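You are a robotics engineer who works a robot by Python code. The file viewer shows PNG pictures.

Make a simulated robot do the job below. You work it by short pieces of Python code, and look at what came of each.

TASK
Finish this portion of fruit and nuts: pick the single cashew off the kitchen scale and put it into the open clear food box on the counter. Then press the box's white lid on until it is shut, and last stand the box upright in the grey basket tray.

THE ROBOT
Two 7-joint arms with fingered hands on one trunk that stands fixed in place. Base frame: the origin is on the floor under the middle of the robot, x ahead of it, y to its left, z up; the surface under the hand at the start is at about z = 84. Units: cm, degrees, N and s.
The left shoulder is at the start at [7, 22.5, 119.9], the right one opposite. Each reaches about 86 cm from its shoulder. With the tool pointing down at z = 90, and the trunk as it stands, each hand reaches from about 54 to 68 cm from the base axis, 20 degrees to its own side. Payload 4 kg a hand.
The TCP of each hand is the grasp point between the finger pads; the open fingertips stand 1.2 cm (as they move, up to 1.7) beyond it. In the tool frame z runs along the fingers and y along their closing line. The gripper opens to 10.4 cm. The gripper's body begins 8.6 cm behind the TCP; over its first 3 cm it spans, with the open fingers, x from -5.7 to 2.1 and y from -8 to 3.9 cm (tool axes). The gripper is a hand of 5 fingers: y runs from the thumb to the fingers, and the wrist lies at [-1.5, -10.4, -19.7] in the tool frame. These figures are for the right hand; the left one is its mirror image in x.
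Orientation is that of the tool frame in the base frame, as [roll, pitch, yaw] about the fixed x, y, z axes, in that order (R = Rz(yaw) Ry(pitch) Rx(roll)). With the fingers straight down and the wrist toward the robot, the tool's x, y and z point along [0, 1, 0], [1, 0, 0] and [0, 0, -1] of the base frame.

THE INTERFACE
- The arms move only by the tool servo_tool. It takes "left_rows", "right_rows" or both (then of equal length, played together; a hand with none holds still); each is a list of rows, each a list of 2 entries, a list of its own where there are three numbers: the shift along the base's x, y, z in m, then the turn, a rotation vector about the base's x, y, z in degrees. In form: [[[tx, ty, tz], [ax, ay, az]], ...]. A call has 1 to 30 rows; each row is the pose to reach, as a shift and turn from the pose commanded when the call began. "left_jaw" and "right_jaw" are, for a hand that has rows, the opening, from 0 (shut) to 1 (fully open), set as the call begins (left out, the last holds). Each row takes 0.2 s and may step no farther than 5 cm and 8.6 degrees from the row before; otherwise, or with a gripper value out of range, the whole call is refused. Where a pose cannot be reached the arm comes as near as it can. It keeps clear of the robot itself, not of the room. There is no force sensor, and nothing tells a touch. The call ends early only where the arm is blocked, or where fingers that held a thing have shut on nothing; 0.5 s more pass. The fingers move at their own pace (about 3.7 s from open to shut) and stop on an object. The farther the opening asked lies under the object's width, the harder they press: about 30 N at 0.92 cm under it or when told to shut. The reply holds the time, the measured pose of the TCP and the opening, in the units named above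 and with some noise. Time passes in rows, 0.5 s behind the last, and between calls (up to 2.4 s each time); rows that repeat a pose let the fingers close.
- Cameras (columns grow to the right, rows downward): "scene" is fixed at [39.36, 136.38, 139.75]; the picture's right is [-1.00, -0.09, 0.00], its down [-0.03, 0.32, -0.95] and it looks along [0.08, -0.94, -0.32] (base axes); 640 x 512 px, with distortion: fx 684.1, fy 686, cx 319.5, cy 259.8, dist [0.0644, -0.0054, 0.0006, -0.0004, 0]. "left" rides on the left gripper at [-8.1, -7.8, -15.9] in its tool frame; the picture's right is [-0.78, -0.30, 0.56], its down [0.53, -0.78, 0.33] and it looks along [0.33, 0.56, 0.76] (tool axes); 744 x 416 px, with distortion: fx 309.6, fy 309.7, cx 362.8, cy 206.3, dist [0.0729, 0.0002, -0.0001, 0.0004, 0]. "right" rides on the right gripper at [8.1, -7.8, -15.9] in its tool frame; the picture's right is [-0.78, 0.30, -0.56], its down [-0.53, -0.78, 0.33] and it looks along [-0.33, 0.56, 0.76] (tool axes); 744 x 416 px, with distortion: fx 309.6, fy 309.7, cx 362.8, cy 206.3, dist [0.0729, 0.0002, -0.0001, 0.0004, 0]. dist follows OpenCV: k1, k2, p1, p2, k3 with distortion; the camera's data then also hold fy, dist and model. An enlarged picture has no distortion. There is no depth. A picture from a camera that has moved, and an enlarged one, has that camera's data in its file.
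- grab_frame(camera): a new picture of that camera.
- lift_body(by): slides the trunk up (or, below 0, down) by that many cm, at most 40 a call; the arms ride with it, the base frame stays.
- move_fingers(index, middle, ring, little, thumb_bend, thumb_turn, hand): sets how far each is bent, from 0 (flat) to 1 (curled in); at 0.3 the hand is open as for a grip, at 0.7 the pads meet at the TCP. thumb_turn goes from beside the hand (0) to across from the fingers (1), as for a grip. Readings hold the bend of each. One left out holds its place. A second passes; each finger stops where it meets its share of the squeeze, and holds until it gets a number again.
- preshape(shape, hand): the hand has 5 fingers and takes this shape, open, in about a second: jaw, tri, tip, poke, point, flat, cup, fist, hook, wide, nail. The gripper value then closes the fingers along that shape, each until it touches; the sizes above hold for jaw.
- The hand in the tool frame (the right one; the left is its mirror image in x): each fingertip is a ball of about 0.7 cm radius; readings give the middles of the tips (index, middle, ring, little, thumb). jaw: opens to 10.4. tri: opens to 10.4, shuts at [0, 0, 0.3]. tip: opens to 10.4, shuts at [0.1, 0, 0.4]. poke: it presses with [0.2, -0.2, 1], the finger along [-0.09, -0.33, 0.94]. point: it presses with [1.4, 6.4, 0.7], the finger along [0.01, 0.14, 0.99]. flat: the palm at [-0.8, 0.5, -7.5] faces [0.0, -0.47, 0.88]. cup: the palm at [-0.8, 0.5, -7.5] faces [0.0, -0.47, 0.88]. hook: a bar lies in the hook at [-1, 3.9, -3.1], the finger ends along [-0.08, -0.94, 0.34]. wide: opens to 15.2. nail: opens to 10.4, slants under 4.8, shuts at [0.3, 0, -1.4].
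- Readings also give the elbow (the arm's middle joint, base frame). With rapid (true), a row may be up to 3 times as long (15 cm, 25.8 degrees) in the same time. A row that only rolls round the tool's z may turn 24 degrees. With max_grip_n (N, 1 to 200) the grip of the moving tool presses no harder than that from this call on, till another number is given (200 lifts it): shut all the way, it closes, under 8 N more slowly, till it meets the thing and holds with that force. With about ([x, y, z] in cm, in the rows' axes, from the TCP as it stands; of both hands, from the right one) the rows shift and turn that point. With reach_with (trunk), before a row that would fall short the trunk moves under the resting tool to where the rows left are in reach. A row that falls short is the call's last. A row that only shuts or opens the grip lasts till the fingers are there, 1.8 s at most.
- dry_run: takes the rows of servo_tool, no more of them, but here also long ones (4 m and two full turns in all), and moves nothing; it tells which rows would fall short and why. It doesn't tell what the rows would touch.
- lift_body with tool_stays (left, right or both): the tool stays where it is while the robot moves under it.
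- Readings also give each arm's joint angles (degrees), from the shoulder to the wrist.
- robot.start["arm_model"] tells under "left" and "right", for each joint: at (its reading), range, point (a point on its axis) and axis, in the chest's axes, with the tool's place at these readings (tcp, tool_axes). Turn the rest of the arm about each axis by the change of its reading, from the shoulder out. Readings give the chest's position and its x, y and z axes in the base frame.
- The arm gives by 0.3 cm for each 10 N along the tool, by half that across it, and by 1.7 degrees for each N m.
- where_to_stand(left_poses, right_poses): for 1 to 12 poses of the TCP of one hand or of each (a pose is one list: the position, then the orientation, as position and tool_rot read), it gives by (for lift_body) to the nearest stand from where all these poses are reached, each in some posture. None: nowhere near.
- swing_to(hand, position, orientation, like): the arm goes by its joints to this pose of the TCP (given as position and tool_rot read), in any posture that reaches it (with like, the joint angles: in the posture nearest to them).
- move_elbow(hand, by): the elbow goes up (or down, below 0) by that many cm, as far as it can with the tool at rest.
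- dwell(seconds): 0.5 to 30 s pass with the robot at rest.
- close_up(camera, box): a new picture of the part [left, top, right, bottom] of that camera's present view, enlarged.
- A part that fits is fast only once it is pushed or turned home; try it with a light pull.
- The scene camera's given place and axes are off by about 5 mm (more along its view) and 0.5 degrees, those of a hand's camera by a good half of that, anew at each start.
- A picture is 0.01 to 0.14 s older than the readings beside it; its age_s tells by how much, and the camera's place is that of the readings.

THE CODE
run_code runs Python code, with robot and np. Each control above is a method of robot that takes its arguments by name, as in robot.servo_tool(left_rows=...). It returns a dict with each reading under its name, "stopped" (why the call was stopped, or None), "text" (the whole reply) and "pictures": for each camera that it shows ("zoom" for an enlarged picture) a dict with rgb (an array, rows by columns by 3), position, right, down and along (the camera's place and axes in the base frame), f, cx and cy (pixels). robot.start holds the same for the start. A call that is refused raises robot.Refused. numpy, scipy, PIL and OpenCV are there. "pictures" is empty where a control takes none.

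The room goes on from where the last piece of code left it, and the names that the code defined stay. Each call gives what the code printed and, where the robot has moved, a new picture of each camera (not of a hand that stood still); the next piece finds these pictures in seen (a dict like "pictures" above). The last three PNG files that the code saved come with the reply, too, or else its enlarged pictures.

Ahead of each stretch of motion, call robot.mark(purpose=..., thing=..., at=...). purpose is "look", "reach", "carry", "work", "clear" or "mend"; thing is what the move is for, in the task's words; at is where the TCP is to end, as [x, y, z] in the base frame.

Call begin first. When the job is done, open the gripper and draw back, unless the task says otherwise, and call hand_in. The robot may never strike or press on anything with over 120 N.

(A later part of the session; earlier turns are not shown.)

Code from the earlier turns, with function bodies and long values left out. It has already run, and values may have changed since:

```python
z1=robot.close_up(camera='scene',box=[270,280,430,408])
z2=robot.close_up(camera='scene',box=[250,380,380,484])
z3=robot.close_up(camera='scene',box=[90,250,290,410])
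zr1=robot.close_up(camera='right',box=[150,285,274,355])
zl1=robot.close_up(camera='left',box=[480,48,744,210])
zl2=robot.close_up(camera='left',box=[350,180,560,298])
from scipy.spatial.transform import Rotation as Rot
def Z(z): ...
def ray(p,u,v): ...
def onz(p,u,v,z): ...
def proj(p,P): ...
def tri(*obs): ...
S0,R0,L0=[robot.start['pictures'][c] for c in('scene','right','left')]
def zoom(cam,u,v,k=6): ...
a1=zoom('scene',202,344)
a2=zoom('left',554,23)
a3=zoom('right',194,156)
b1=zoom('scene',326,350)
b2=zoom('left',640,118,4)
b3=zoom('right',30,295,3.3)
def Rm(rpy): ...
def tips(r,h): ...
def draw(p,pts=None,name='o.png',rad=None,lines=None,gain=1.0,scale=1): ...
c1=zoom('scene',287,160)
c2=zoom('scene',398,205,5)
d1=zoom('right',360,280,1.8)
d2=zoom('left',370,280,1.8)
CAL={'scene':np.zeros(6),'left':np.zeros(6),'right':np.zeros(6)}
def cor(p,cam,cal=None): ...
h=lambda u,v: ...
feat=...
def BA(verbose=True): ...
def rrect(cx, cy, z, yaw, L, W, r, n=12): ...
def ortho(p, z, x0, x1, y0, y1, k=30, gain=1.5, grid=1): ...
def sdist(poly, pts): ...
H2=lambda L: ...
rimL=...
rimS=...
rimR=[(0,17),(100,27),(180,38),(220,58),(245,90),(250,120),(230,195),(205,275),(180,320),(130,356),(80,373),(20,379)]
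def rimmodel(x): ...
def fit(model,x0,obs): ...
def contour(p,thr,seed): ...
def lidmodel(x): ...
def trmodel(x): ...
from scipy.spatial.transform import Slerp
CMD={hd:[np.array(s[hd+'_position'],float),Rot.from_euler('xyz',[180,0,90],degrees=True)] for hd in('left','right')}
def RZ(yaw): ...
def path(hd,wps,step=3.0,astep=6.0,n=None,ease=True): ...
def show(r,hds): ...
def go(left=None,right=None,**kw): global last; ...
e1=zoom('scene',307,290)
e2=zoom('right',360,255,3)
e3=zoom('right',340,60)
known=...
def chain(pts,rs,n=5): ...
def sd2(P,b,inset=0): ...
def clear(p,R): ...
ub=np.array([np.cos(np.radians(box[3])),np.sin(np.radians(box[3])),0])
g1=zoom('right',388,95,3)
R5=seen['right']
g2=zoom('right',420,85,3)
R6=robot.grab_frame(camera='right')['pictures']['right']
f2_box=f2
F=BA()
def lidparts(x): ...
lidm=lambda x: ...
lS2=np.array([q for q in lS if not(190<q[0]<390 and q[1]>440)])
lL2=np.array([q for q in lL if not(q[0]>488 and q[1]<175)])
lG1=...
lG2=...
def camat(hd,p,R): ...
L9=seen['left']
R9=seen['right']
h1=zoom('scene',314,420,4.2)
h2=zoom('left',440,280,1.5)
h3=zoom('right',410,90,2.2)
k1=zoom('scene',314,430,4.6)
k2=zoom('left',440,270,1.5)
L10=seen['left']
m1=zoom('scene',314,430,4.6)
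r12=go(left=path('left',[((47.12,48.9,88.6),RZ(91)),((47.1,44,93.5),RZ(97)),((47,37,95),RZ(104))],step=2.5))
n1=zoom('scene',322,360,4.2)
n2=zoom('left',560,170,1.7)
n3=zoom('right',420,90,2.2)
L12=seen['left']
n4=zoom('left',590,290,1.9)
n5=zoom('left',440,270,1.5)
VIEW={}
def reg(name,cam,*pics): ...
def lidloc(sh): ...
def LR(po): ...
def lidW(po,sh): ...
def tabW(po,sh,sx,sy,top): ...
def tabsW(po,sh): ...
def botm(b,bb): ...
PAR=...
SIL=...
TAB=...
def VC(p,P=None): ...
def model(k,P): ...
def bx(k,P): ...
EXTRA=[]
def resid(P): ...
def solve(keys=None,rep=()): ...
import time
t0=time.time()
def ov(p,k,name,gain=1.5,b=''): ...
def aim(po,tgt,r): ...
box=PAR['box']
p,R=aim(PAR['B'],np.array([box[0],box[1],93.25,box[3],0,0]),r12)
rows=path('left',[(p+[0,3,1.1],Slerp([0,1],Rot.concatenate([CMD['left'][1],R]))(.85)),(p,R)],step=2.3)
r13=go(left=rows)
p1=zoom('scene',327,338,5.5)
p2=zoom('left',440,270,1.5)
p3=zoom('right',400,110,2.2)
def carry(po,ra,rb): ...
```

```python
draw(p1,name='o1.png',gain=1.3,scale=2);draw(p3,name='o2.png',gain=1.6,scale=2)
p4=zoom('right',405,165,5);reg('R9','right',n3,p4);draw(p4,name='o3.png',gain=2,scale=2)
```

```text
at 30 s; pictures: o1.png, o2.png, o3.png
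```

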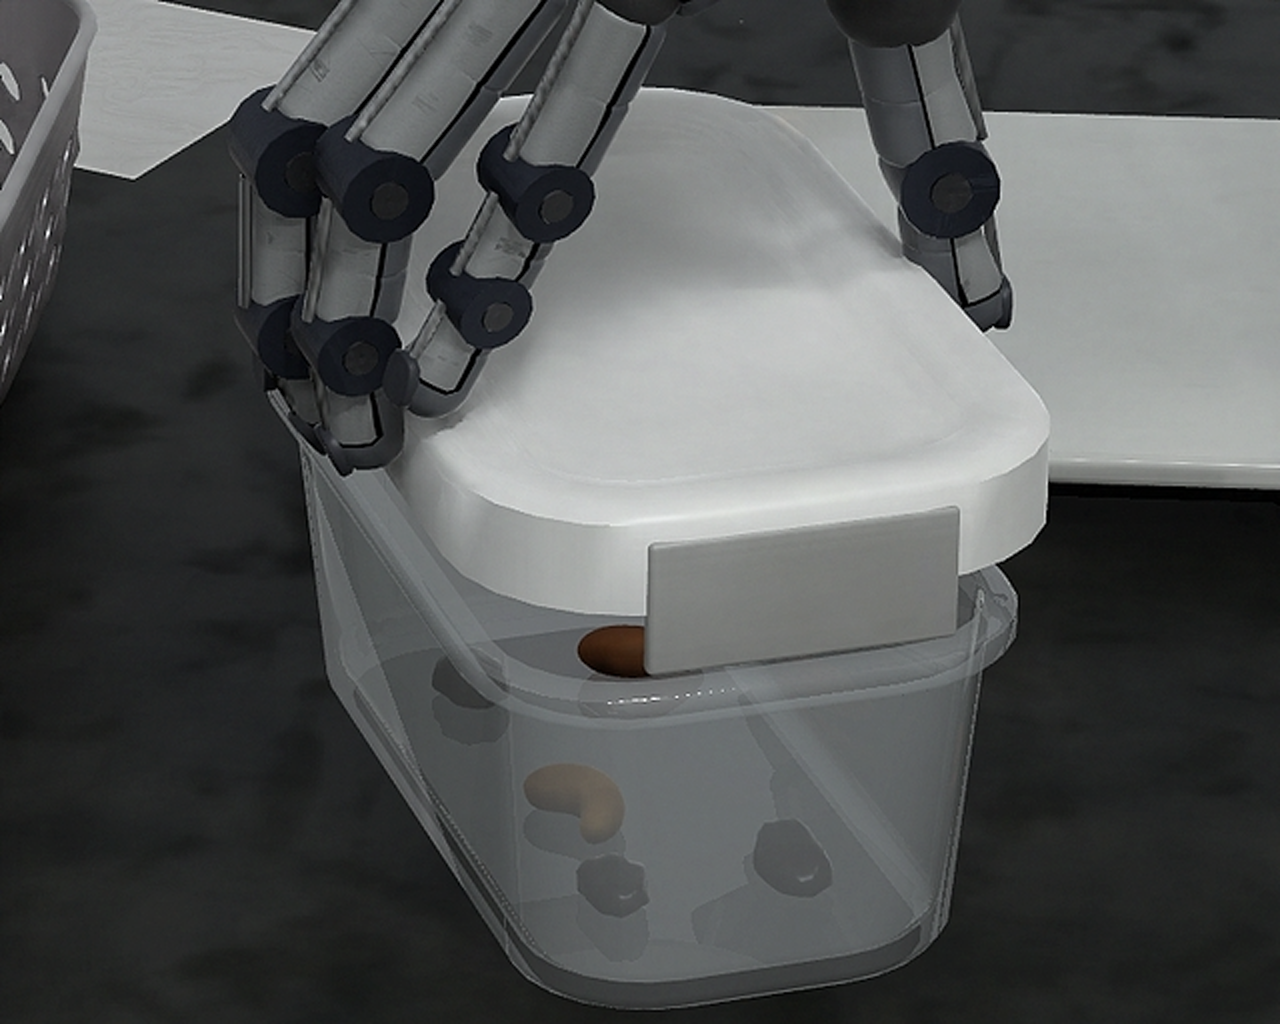

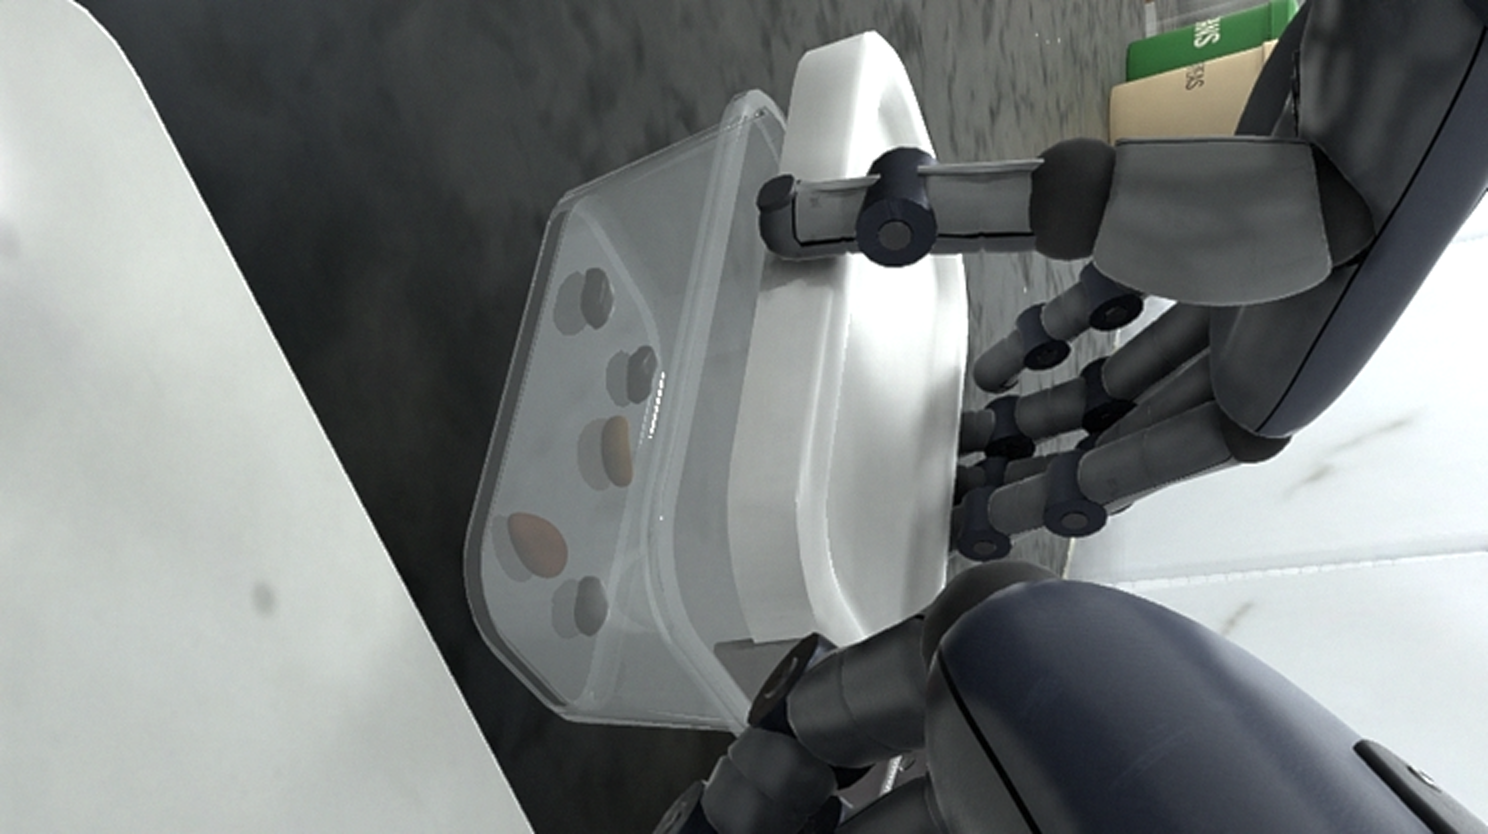

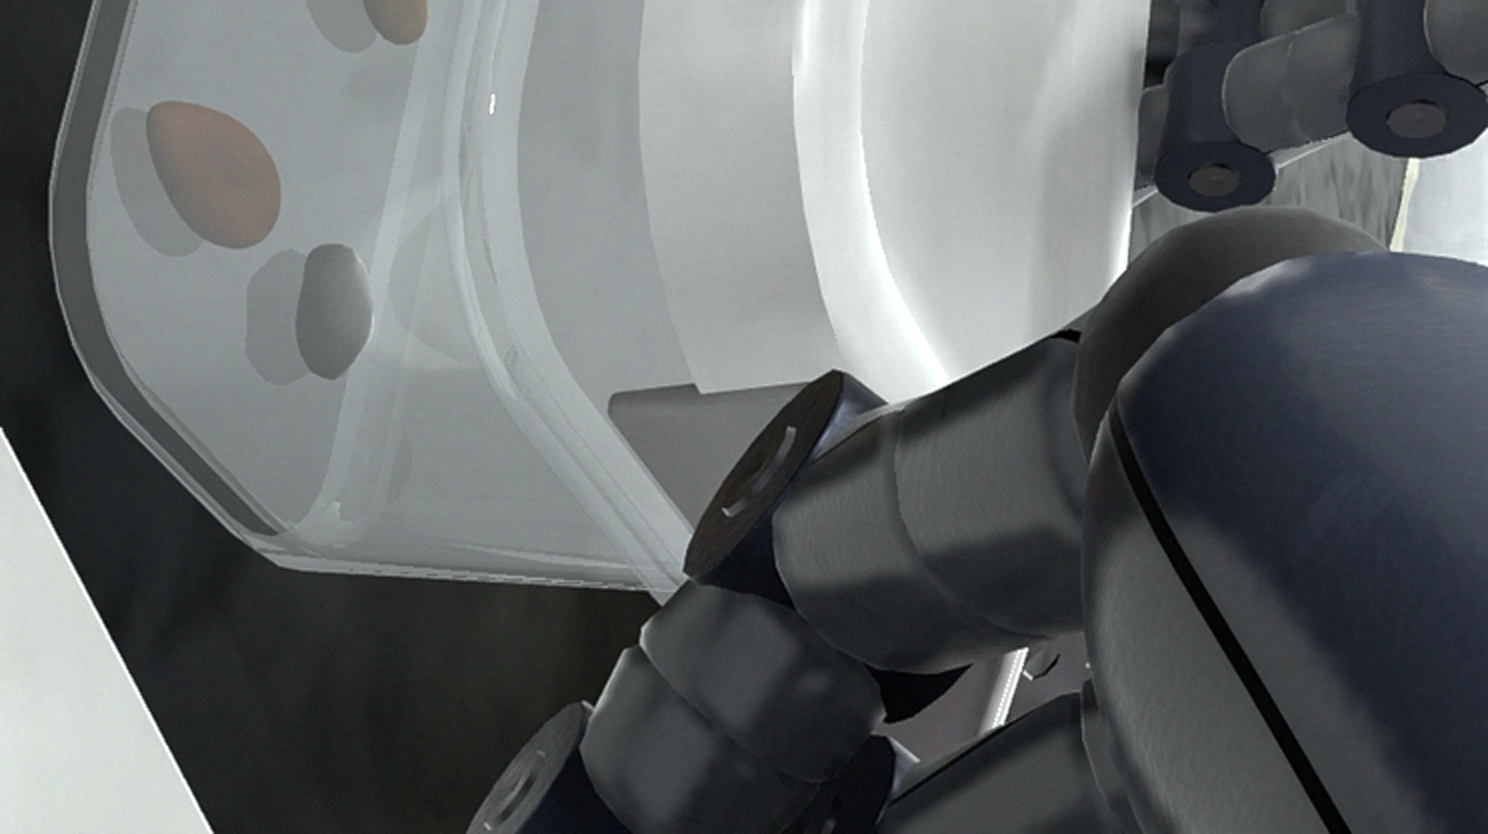

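```python
SIL+=[('C',p1,H2([(510,97),(660,88),(720,95),(770,112),(880,222),(990,339),(1035,392),(1049,430),(1047,500),(1035,540),(1000,562),(970,571),(630,615),(570,611),(510,599),(470,580),(440,550)])),
('C',p3,H2([(870,31),(840,41),(808,53),(795,75),(784,140),(755,310),(740,400),(728,490),(730,560),(745,620),(890,48),(912,90),(927,140),(963,270),(968,330),(961,410),(947,575)])),
('C',p4,H2([(641,20),(641,150),(657,260),(688,360),(1146,40),(1131,230)])),
('rim',p3,H2([(742,93),(757,90),(772,101),(722,122),(700,235),(670,390),(646,530)])),
('rim',p4,H2([(443,120),(447,240),(470,340),(510,415),(590,520),(655,595)])),
('rim',p1,H2([(275,405),(1005,575),(1017,600),(1016,635),(995,660),(940,684),(800,707),(640,725),(550,718),(490,697)])),
('bot',p4,H2([(65,60),(48,200),(58,300),(90,380),(180,478),(270,560)])),
('bot',p1,H2([(335,695),(430,835),(520,970),(570,1000),(640,1009),(800,990),(900,967),(935,943)]))]
TAB+=[('C',p1,(1,-1,1),h(651,545)),('C',p1,(1,1,1),h(959,507)),('C',p1,(1,-1,0),h(650,675)),('C',p1,(1,1,0),h(956,634)),('C',p4,(-1,1,0),h(608,414))]
solve(rep=['box','sh','B','C','R9','scene']);print(carry(PAR['B'],r12,r13))
def rel(k,b=''):
    b=bx(b,PAR);a=np.radians(b[3]);d=PAR[k][:3]-b[:3]
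    print('along %.2f across %.2f top over rim %.2f yaw %.2f pitch %.2f roll %.2f'%(d[0]*np.cos(a)+d[1]*np.sin(a),-d[0]*np.sin(a)+d[1]*np.cos(a),d[2],PAR[k][3]-b[3],PAR[k][4],PAR[k][5]))
rel('C')
ov(p1,'C','o1.png');ov(p4,'C','o3.png')
```

```text
rms 0.5606616892860117 max 3.7973978900035297 2
box [ 47.15  24.25  89.92 112.1   16.35   9.1    2.68] +- [0.05 0.06 0.06 0.14 0.05 0.03 0.04]
sh [16.94  9.76  2.95  1.73  0.18  0.01  4.95  0.54  2.67] +- [0.08 0.03 0.06 0.02 0.03 0.04 0.02 0.02 0.02]
B [ 47.37  36.85  95.35 103.65  -3.37   0.49] +- [0.06 0.08 0.06 0.15 0.1  0.19]
C [ 47.03  24.26  93.29 111.8    0.84  -0.27] +- [0.05 0.07 0.06 0.19 0.1  0.19]
R9 [ 0.15  0.   -0.05  0.1   0.03  0.1 ] +- [0.08 0.08 0.08 0.11 0.11 0.11]
scene [ 0.02 -0.28 -0.15  0.57  0.48  0.14] +- [0.21 0.16 0.3  0.08 0.1  0.1 ]
[ 47.09  24.32  93.21 112.19   0.43  -0.21]
along 0.05 across 0.10 top over rim 3.37 yaw -0.30 pitch 0.84 roll -0.27
at 30 s; pictures: o1.png, o3.png
```

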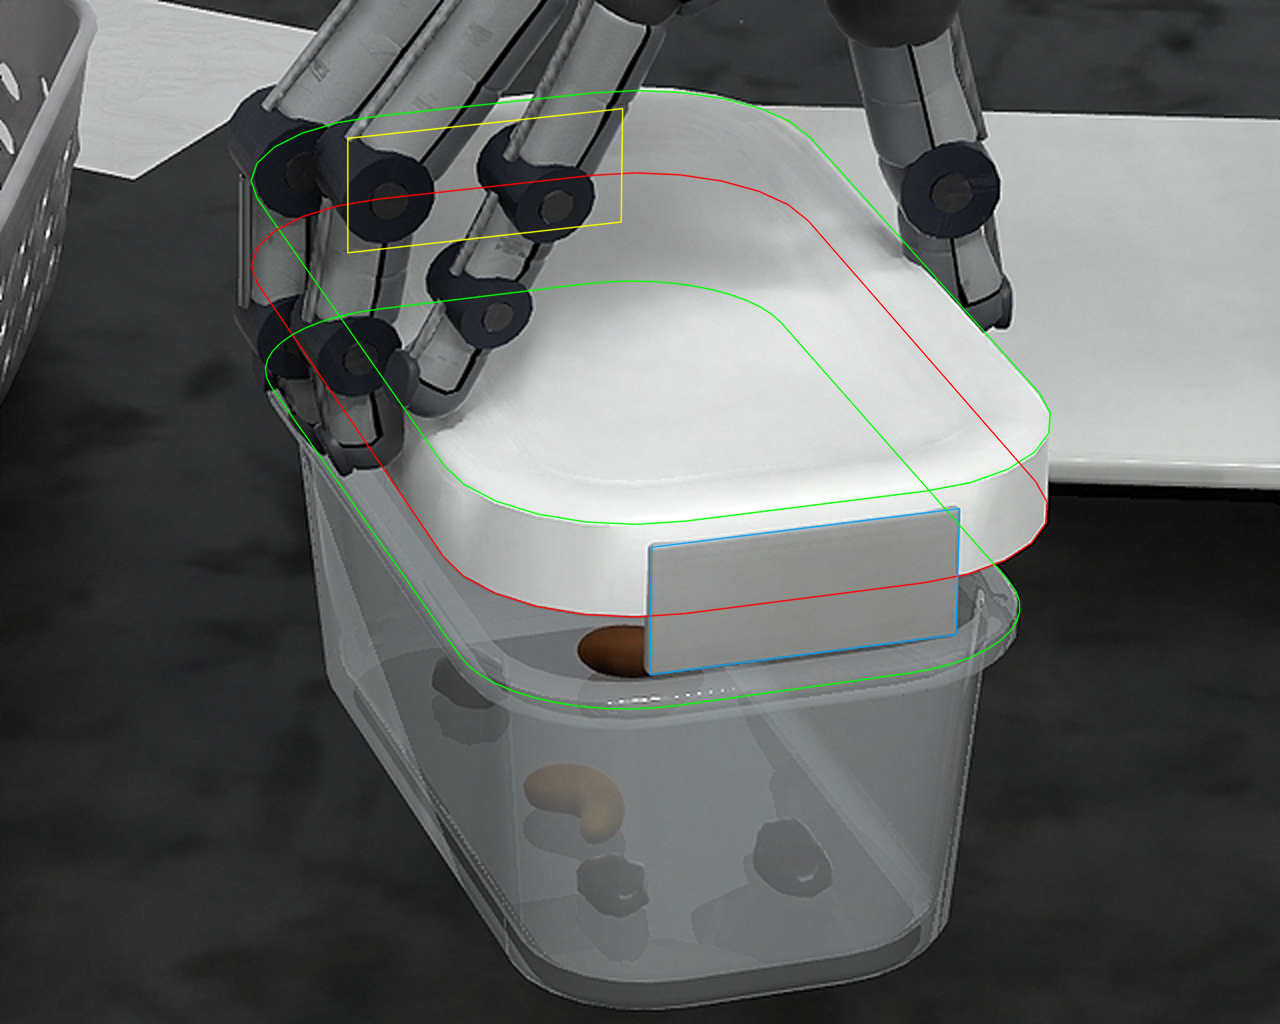

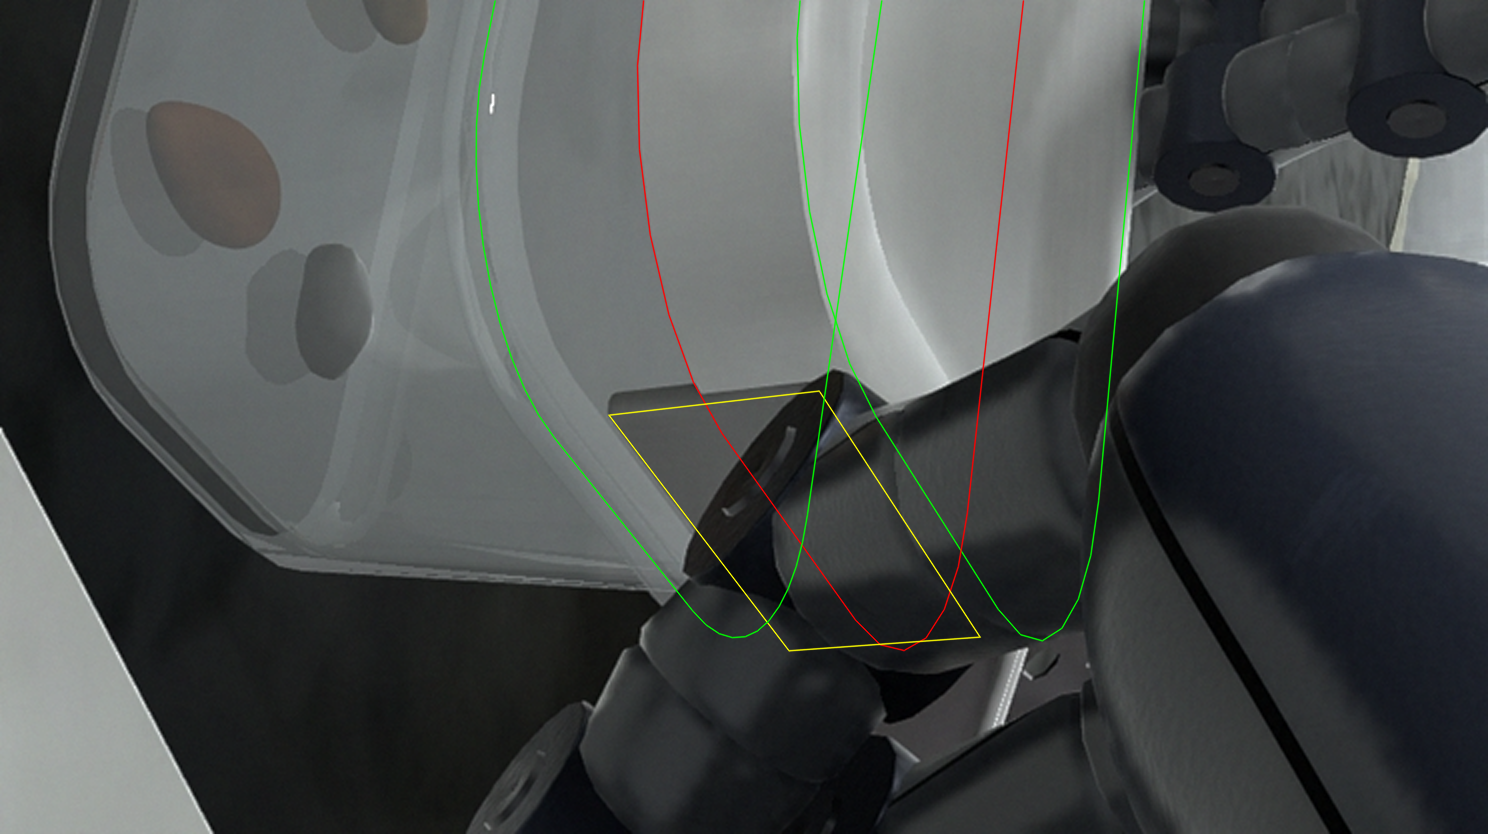

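```python
box=PAR['box'];c=box[:3]-.05*ub
p,R=aim(PAR['C'],np.array([c[0],c[1],92.85,box[3],0.1,0]),r13)
r14=go(left=path('left',[(p,R),(p-[0,0,1.95],R)],n=6))
def look(tag,po):
    a=zoom('scene',327,338,5.5);b=zoom('left',440,270,1.5);c=zoom('right',400,110,2.2)
    reg('S','scene',S0,a);reg('R9','right',n3,c);PAR[tag]=po;print(po,c['position'],c['along'].round(4).tolist());rel(tag)
    ov(a,tag,'o1.png',1.3);draw(b,name='o2.png',gain=1.5,scale=2);ov(c,tag,'o3.png',1.6)
    return a,b,c
q1,q2,q3=look('D',carry(PAR['C'],r13,r14))
```

```text
t 32.0 stopped None
left pos [46.93, 24.52, 90.47] cmd [46.88 24.31 90.49] rot [179.5, 2.4, 112.7] gap 9.26 bend [0.33, 0.34, 0.34, 0.39, 0.36, 0.98]
 tips tool [[-0.6, 5.43, 0.37], [1.07, 5.42, 0.39], [2.82, 5.46, 0.01], [4.15, 4.77, -1.53], [0.02, -5.37, 0.28]]
 tips base [[52.18, 26.05, 90.17], [51.53, 27.59, 90.08], [50.88, 29.23, 90.39], [49.69, 30.24, 91.87], [41.98, 22.45, 90.14]]
 joints [-60.1, 134.4, 33.4, 130.0, 41.8, -62.8, 123.7] elbow [28.86, 45.0, 129.79] chest [-0.02, 0.05, 119.28]
[ 47.03  24.27  90.81 112.29  -0.36  -0.16] [ 32.15  -6.73 103.1 ] [0.5991, 0.6316, -0.492]
along 0.07 across 0.10 top over rim 0.89 yaw 0.19 pitch -0.36 roll -0.16
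at 32 s; pictures: scene, left, o1.png, o2.png, o3.png
```

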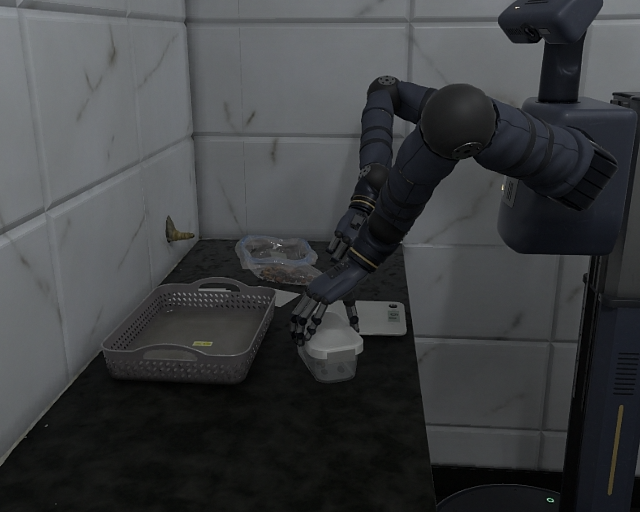

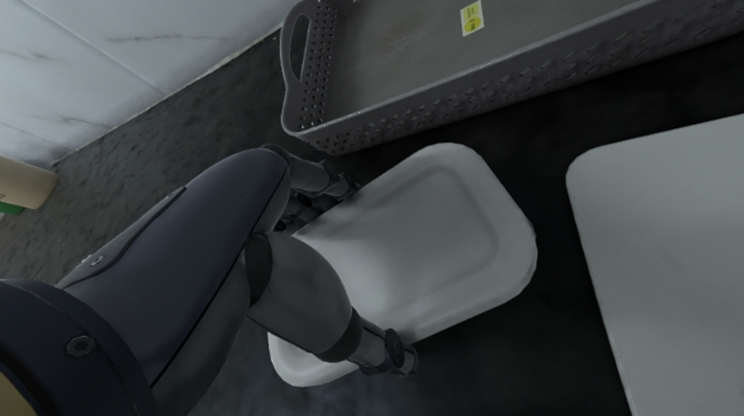

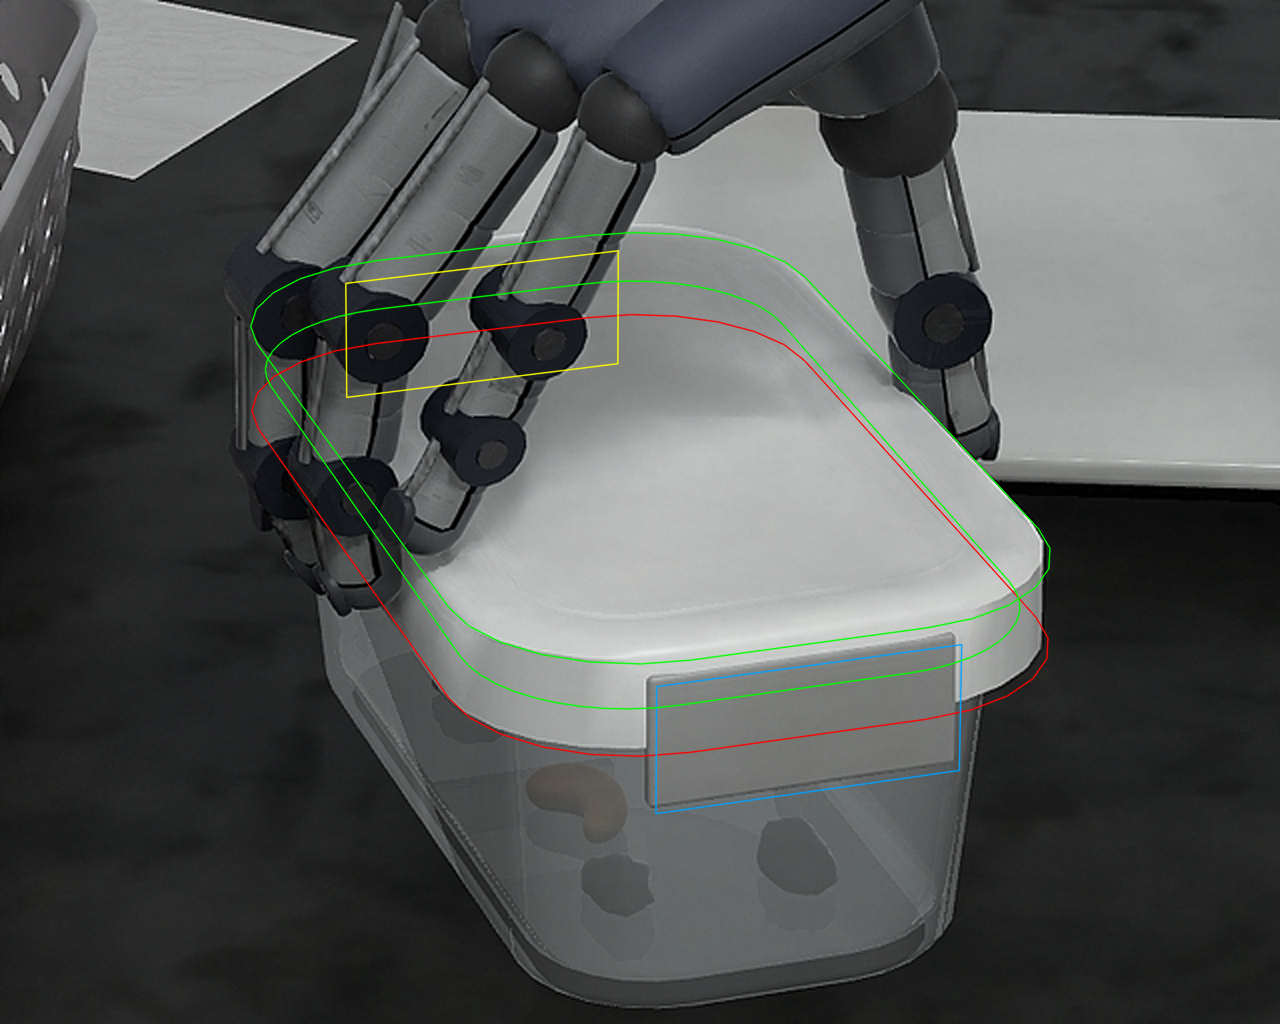

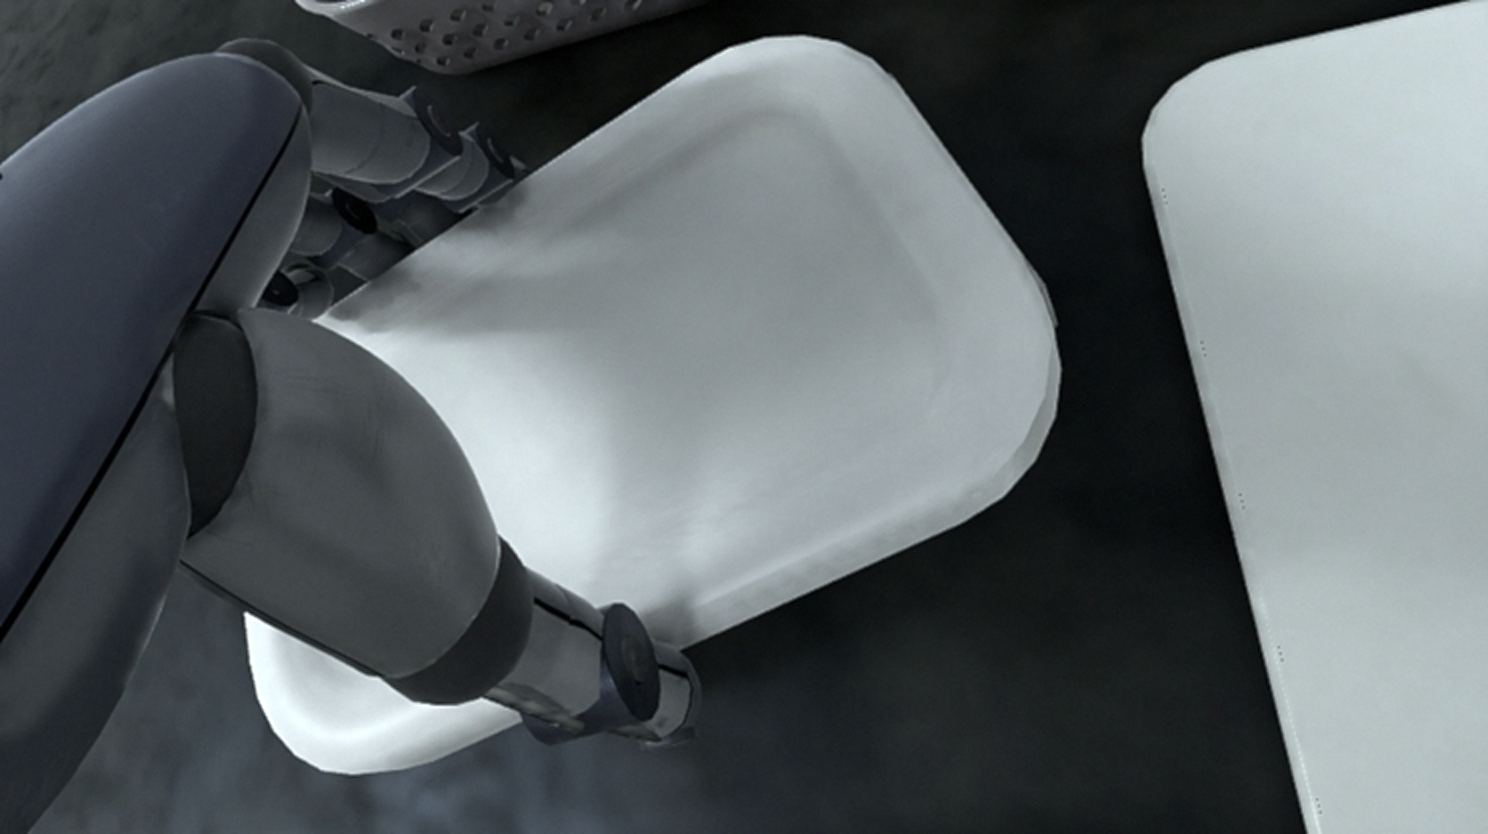

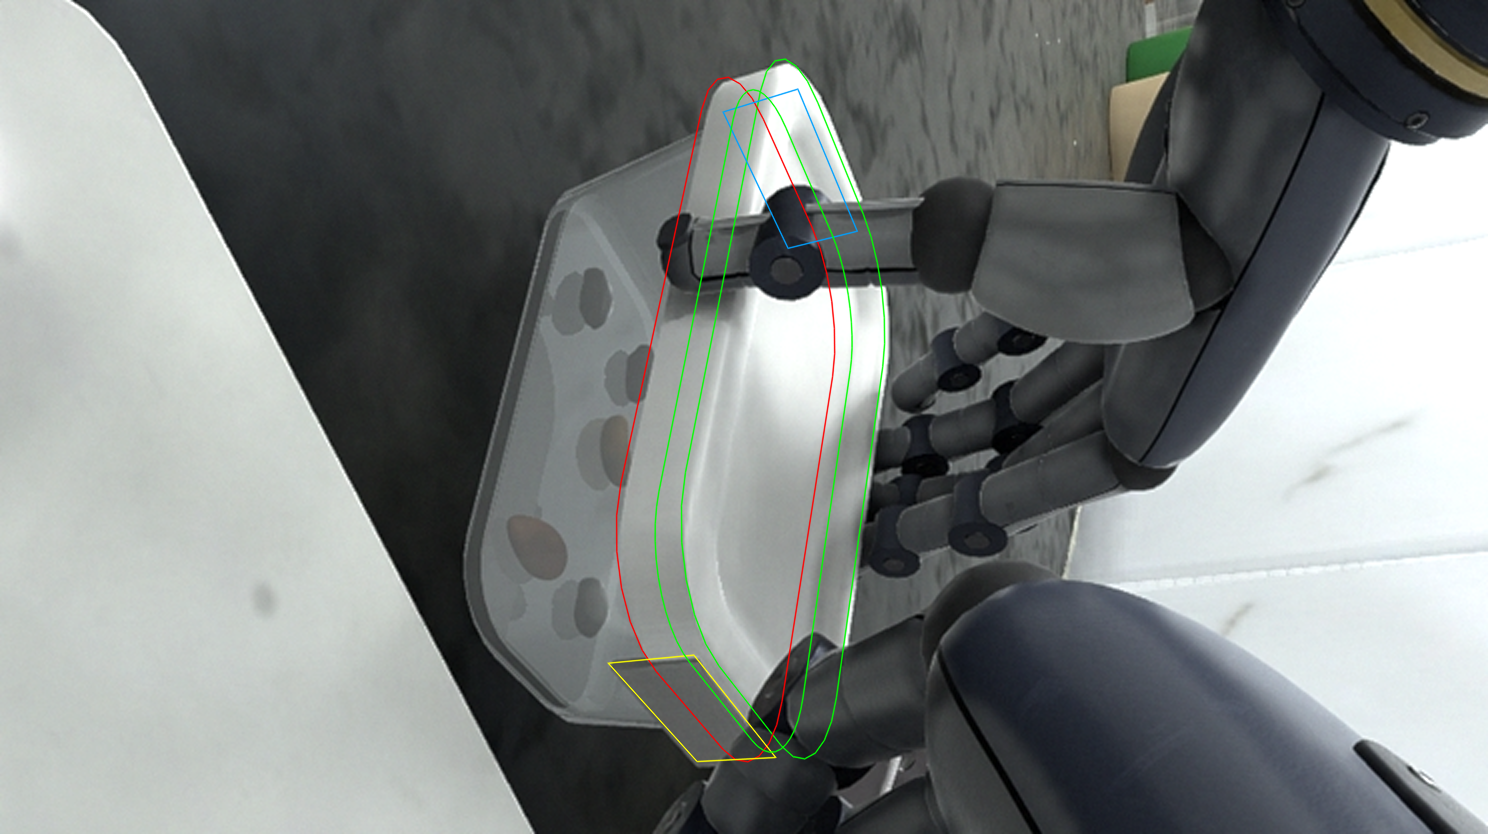

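```python
robot.mark(purpose='work',thing='white lid',at=[46.9,24.5,89.7])
r15=go(left=path('left',[(CMD['left'][0]-[0,0,1.1],None)],n=4))
u1,u2,u3=look('E',carry(PAR['C'],r13,r15))
```

```text
t 33.3 stopped None
left pos [47.03, 24.24, 90.14] cmd [46.88 24.31 89.39] rot [179.2, 2.7, 112.8] gap 9.36 bend [0.32, 0.34, 0.34, 0.39, 0.35, 0.98]
 tips tool [[-0.55, 5.62, 0.31], [1.07, 5.42, 0.39], [2.82, 5.44, 0.08], [4.15, 4.77, -1.53], [0.05, -5.53, 0.27]]
 tips base [[52.43, 25.9, 89.93], [51.62, 27.31, 89.78], [50.95, 28.94, 90.0], [49.77, 29.97, 91.54], [41.92, 22.13, 89.79]]
 joints [-61.3, 134.7, 33.5, 129.6, 40.4, -63.2, 124.7] elbow [28.86, 45.32, 129.46] chest [-0.13, -0.04, 119.3]
[ 47.13  23.99  90.48 112.41  -0.06  -0.46] [ 32.17  -6.75 103.13] [0.5981, 0.6327, -0.4918]
along -0.23 across 0.11 top over rim 0.56 yaw 0.31 pitch -0.06 roll -0.46
at 33 s; pictures: scene, left, o1.png, o2.png, o3.png
```

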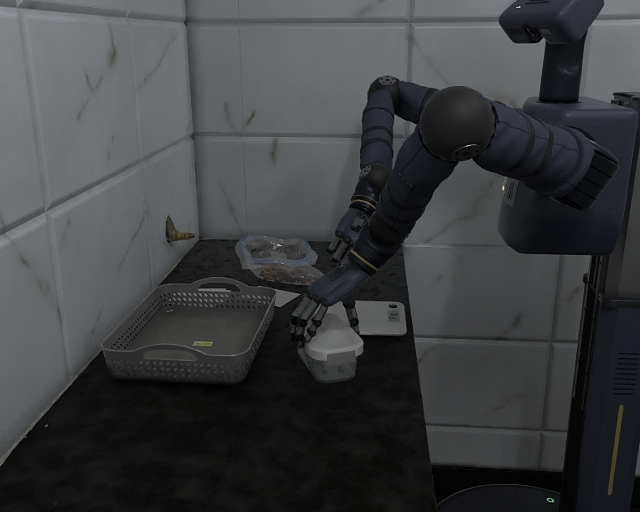

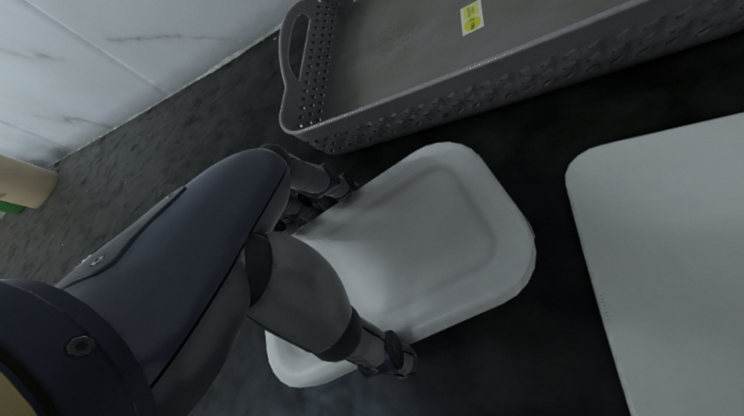

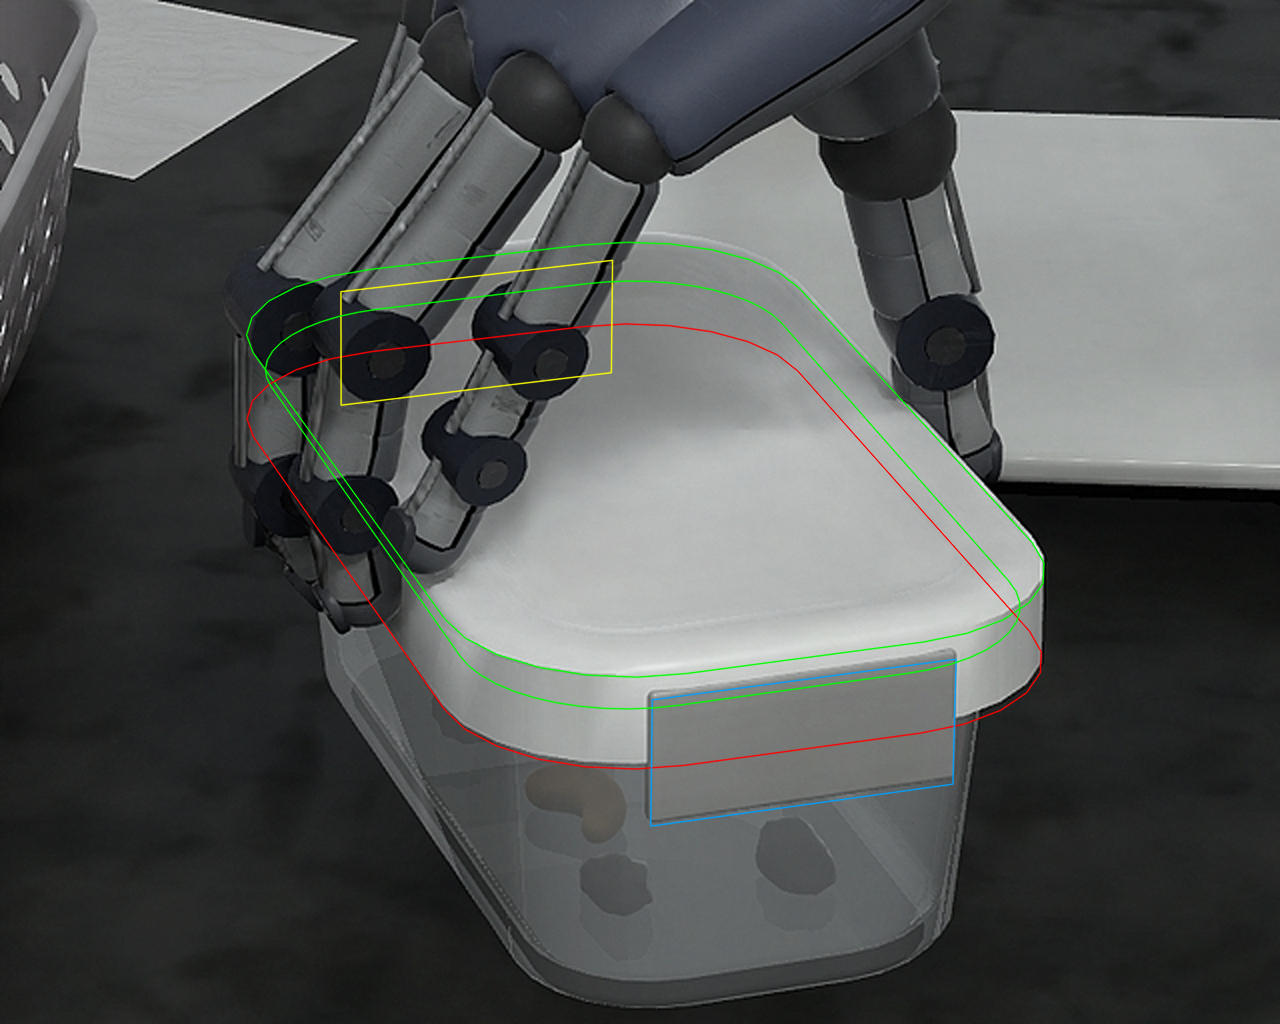

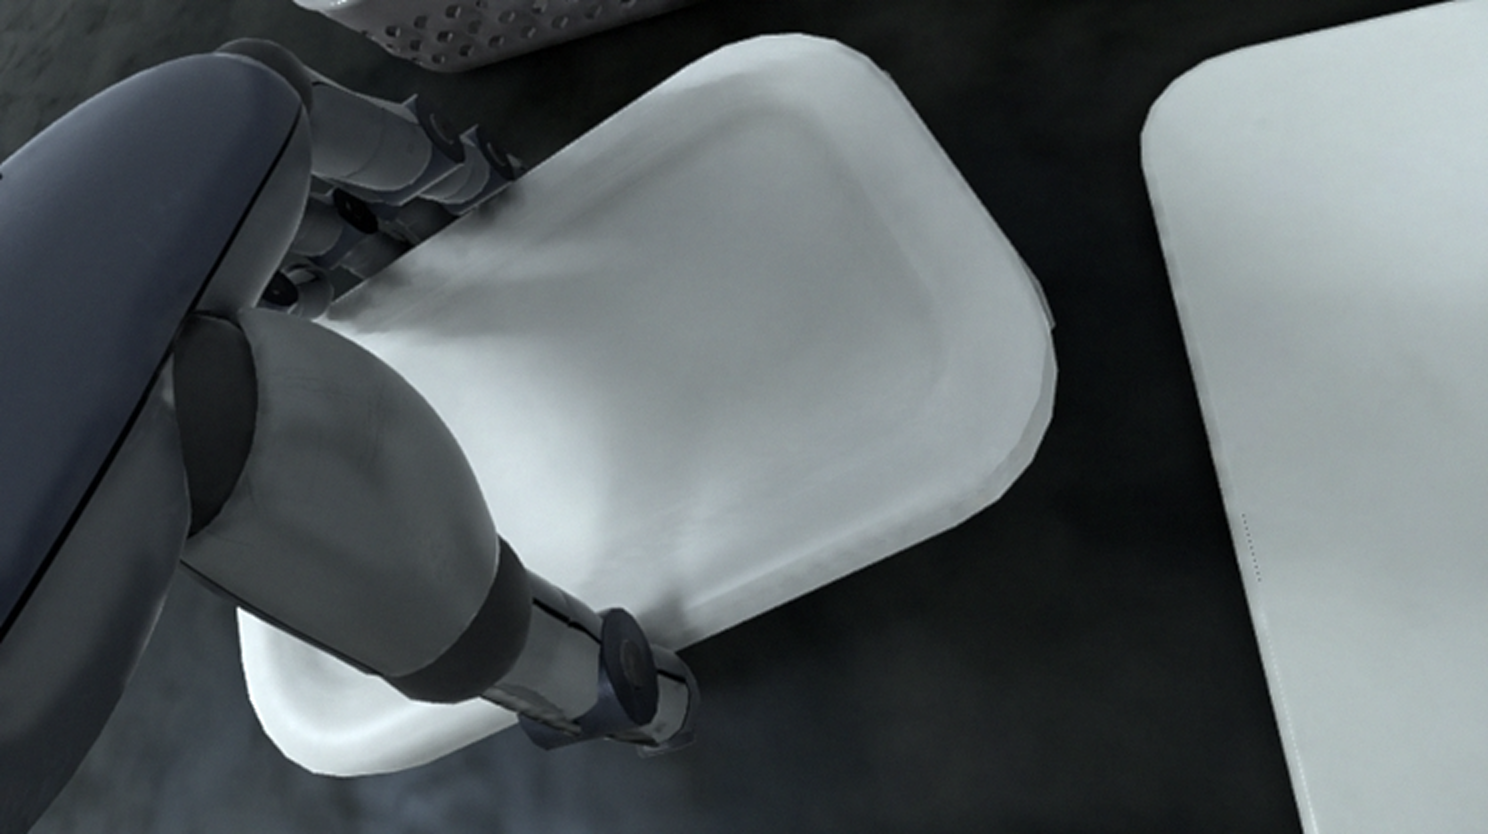

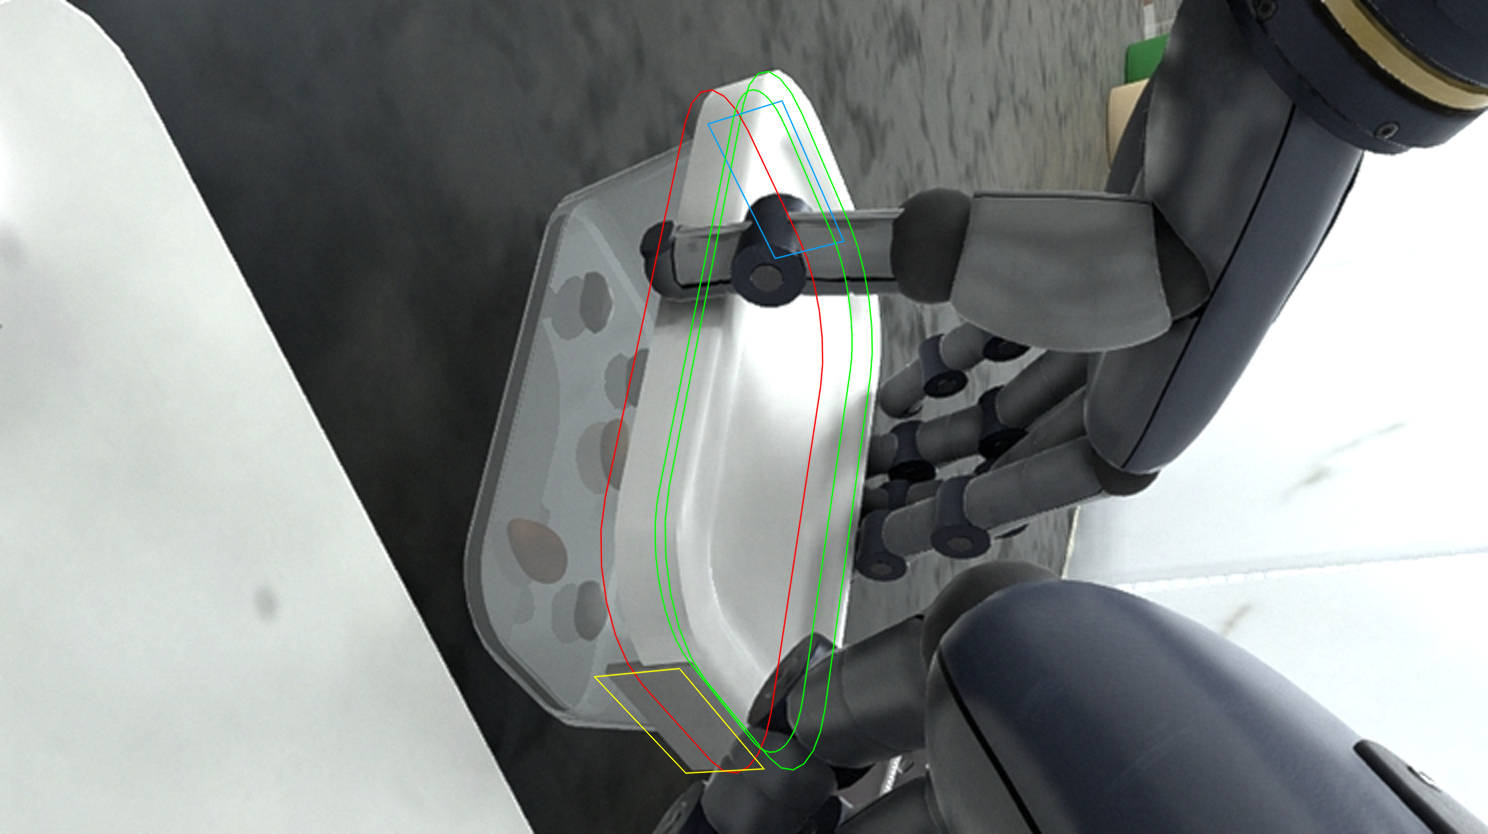

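```python
r16=go(left=path('left',[(CMD['left'][0]-[0,0,.6],None)],n=3),left_jaw=8.45/15.2,max_grip_n=35)
v1,v2,v3=look('G',np.array([47.15,24.2,90.7,112.4,0,0]))
```

```text
t 34.3 stopped None
left pos [46.93, 24.2, 90.03] cmd [46.88 24.31 88.79] rot [178.9, 2.7, 112.6] gap 9.3 bend [0.32, 0.34, 0.34, 0.39, 0.36, 0.98]
 tips tool [[-0.52, 5.6, 0.43], [1.23, 5.36, 0.44], [2.75, 5.48, 0.0], [4.15, 4.77, -1.53], [0.06, -5.37, 0.36]]
 tips base [[52.31, 25.86, 89.73], [51.42, 27.38, 89.64], [50.93, 28.85, 90.01], [49.68, 29.92, 91.45], [41.97, 22.17, 89.56]]
 joints [-61.7, 134.8, 33.5, 129.6, 39.7, -63.2, 125.0] elbow [28.99, 45.34, 128.9] chest [-0.28, 0.01, 119.36]
[ 47.15  24.2   90.7  112.4    0.     0.  ] [ 32.03  -6.79 103.17] [0.5995, 0.6326, -0.4903]
along -0.04 across 0.02 top over rim 0.78 yaw 0.30 pitch 0.00 roll 0.00
at 34 s; pictures: scene, o1.png, o2.png, o3.png
```

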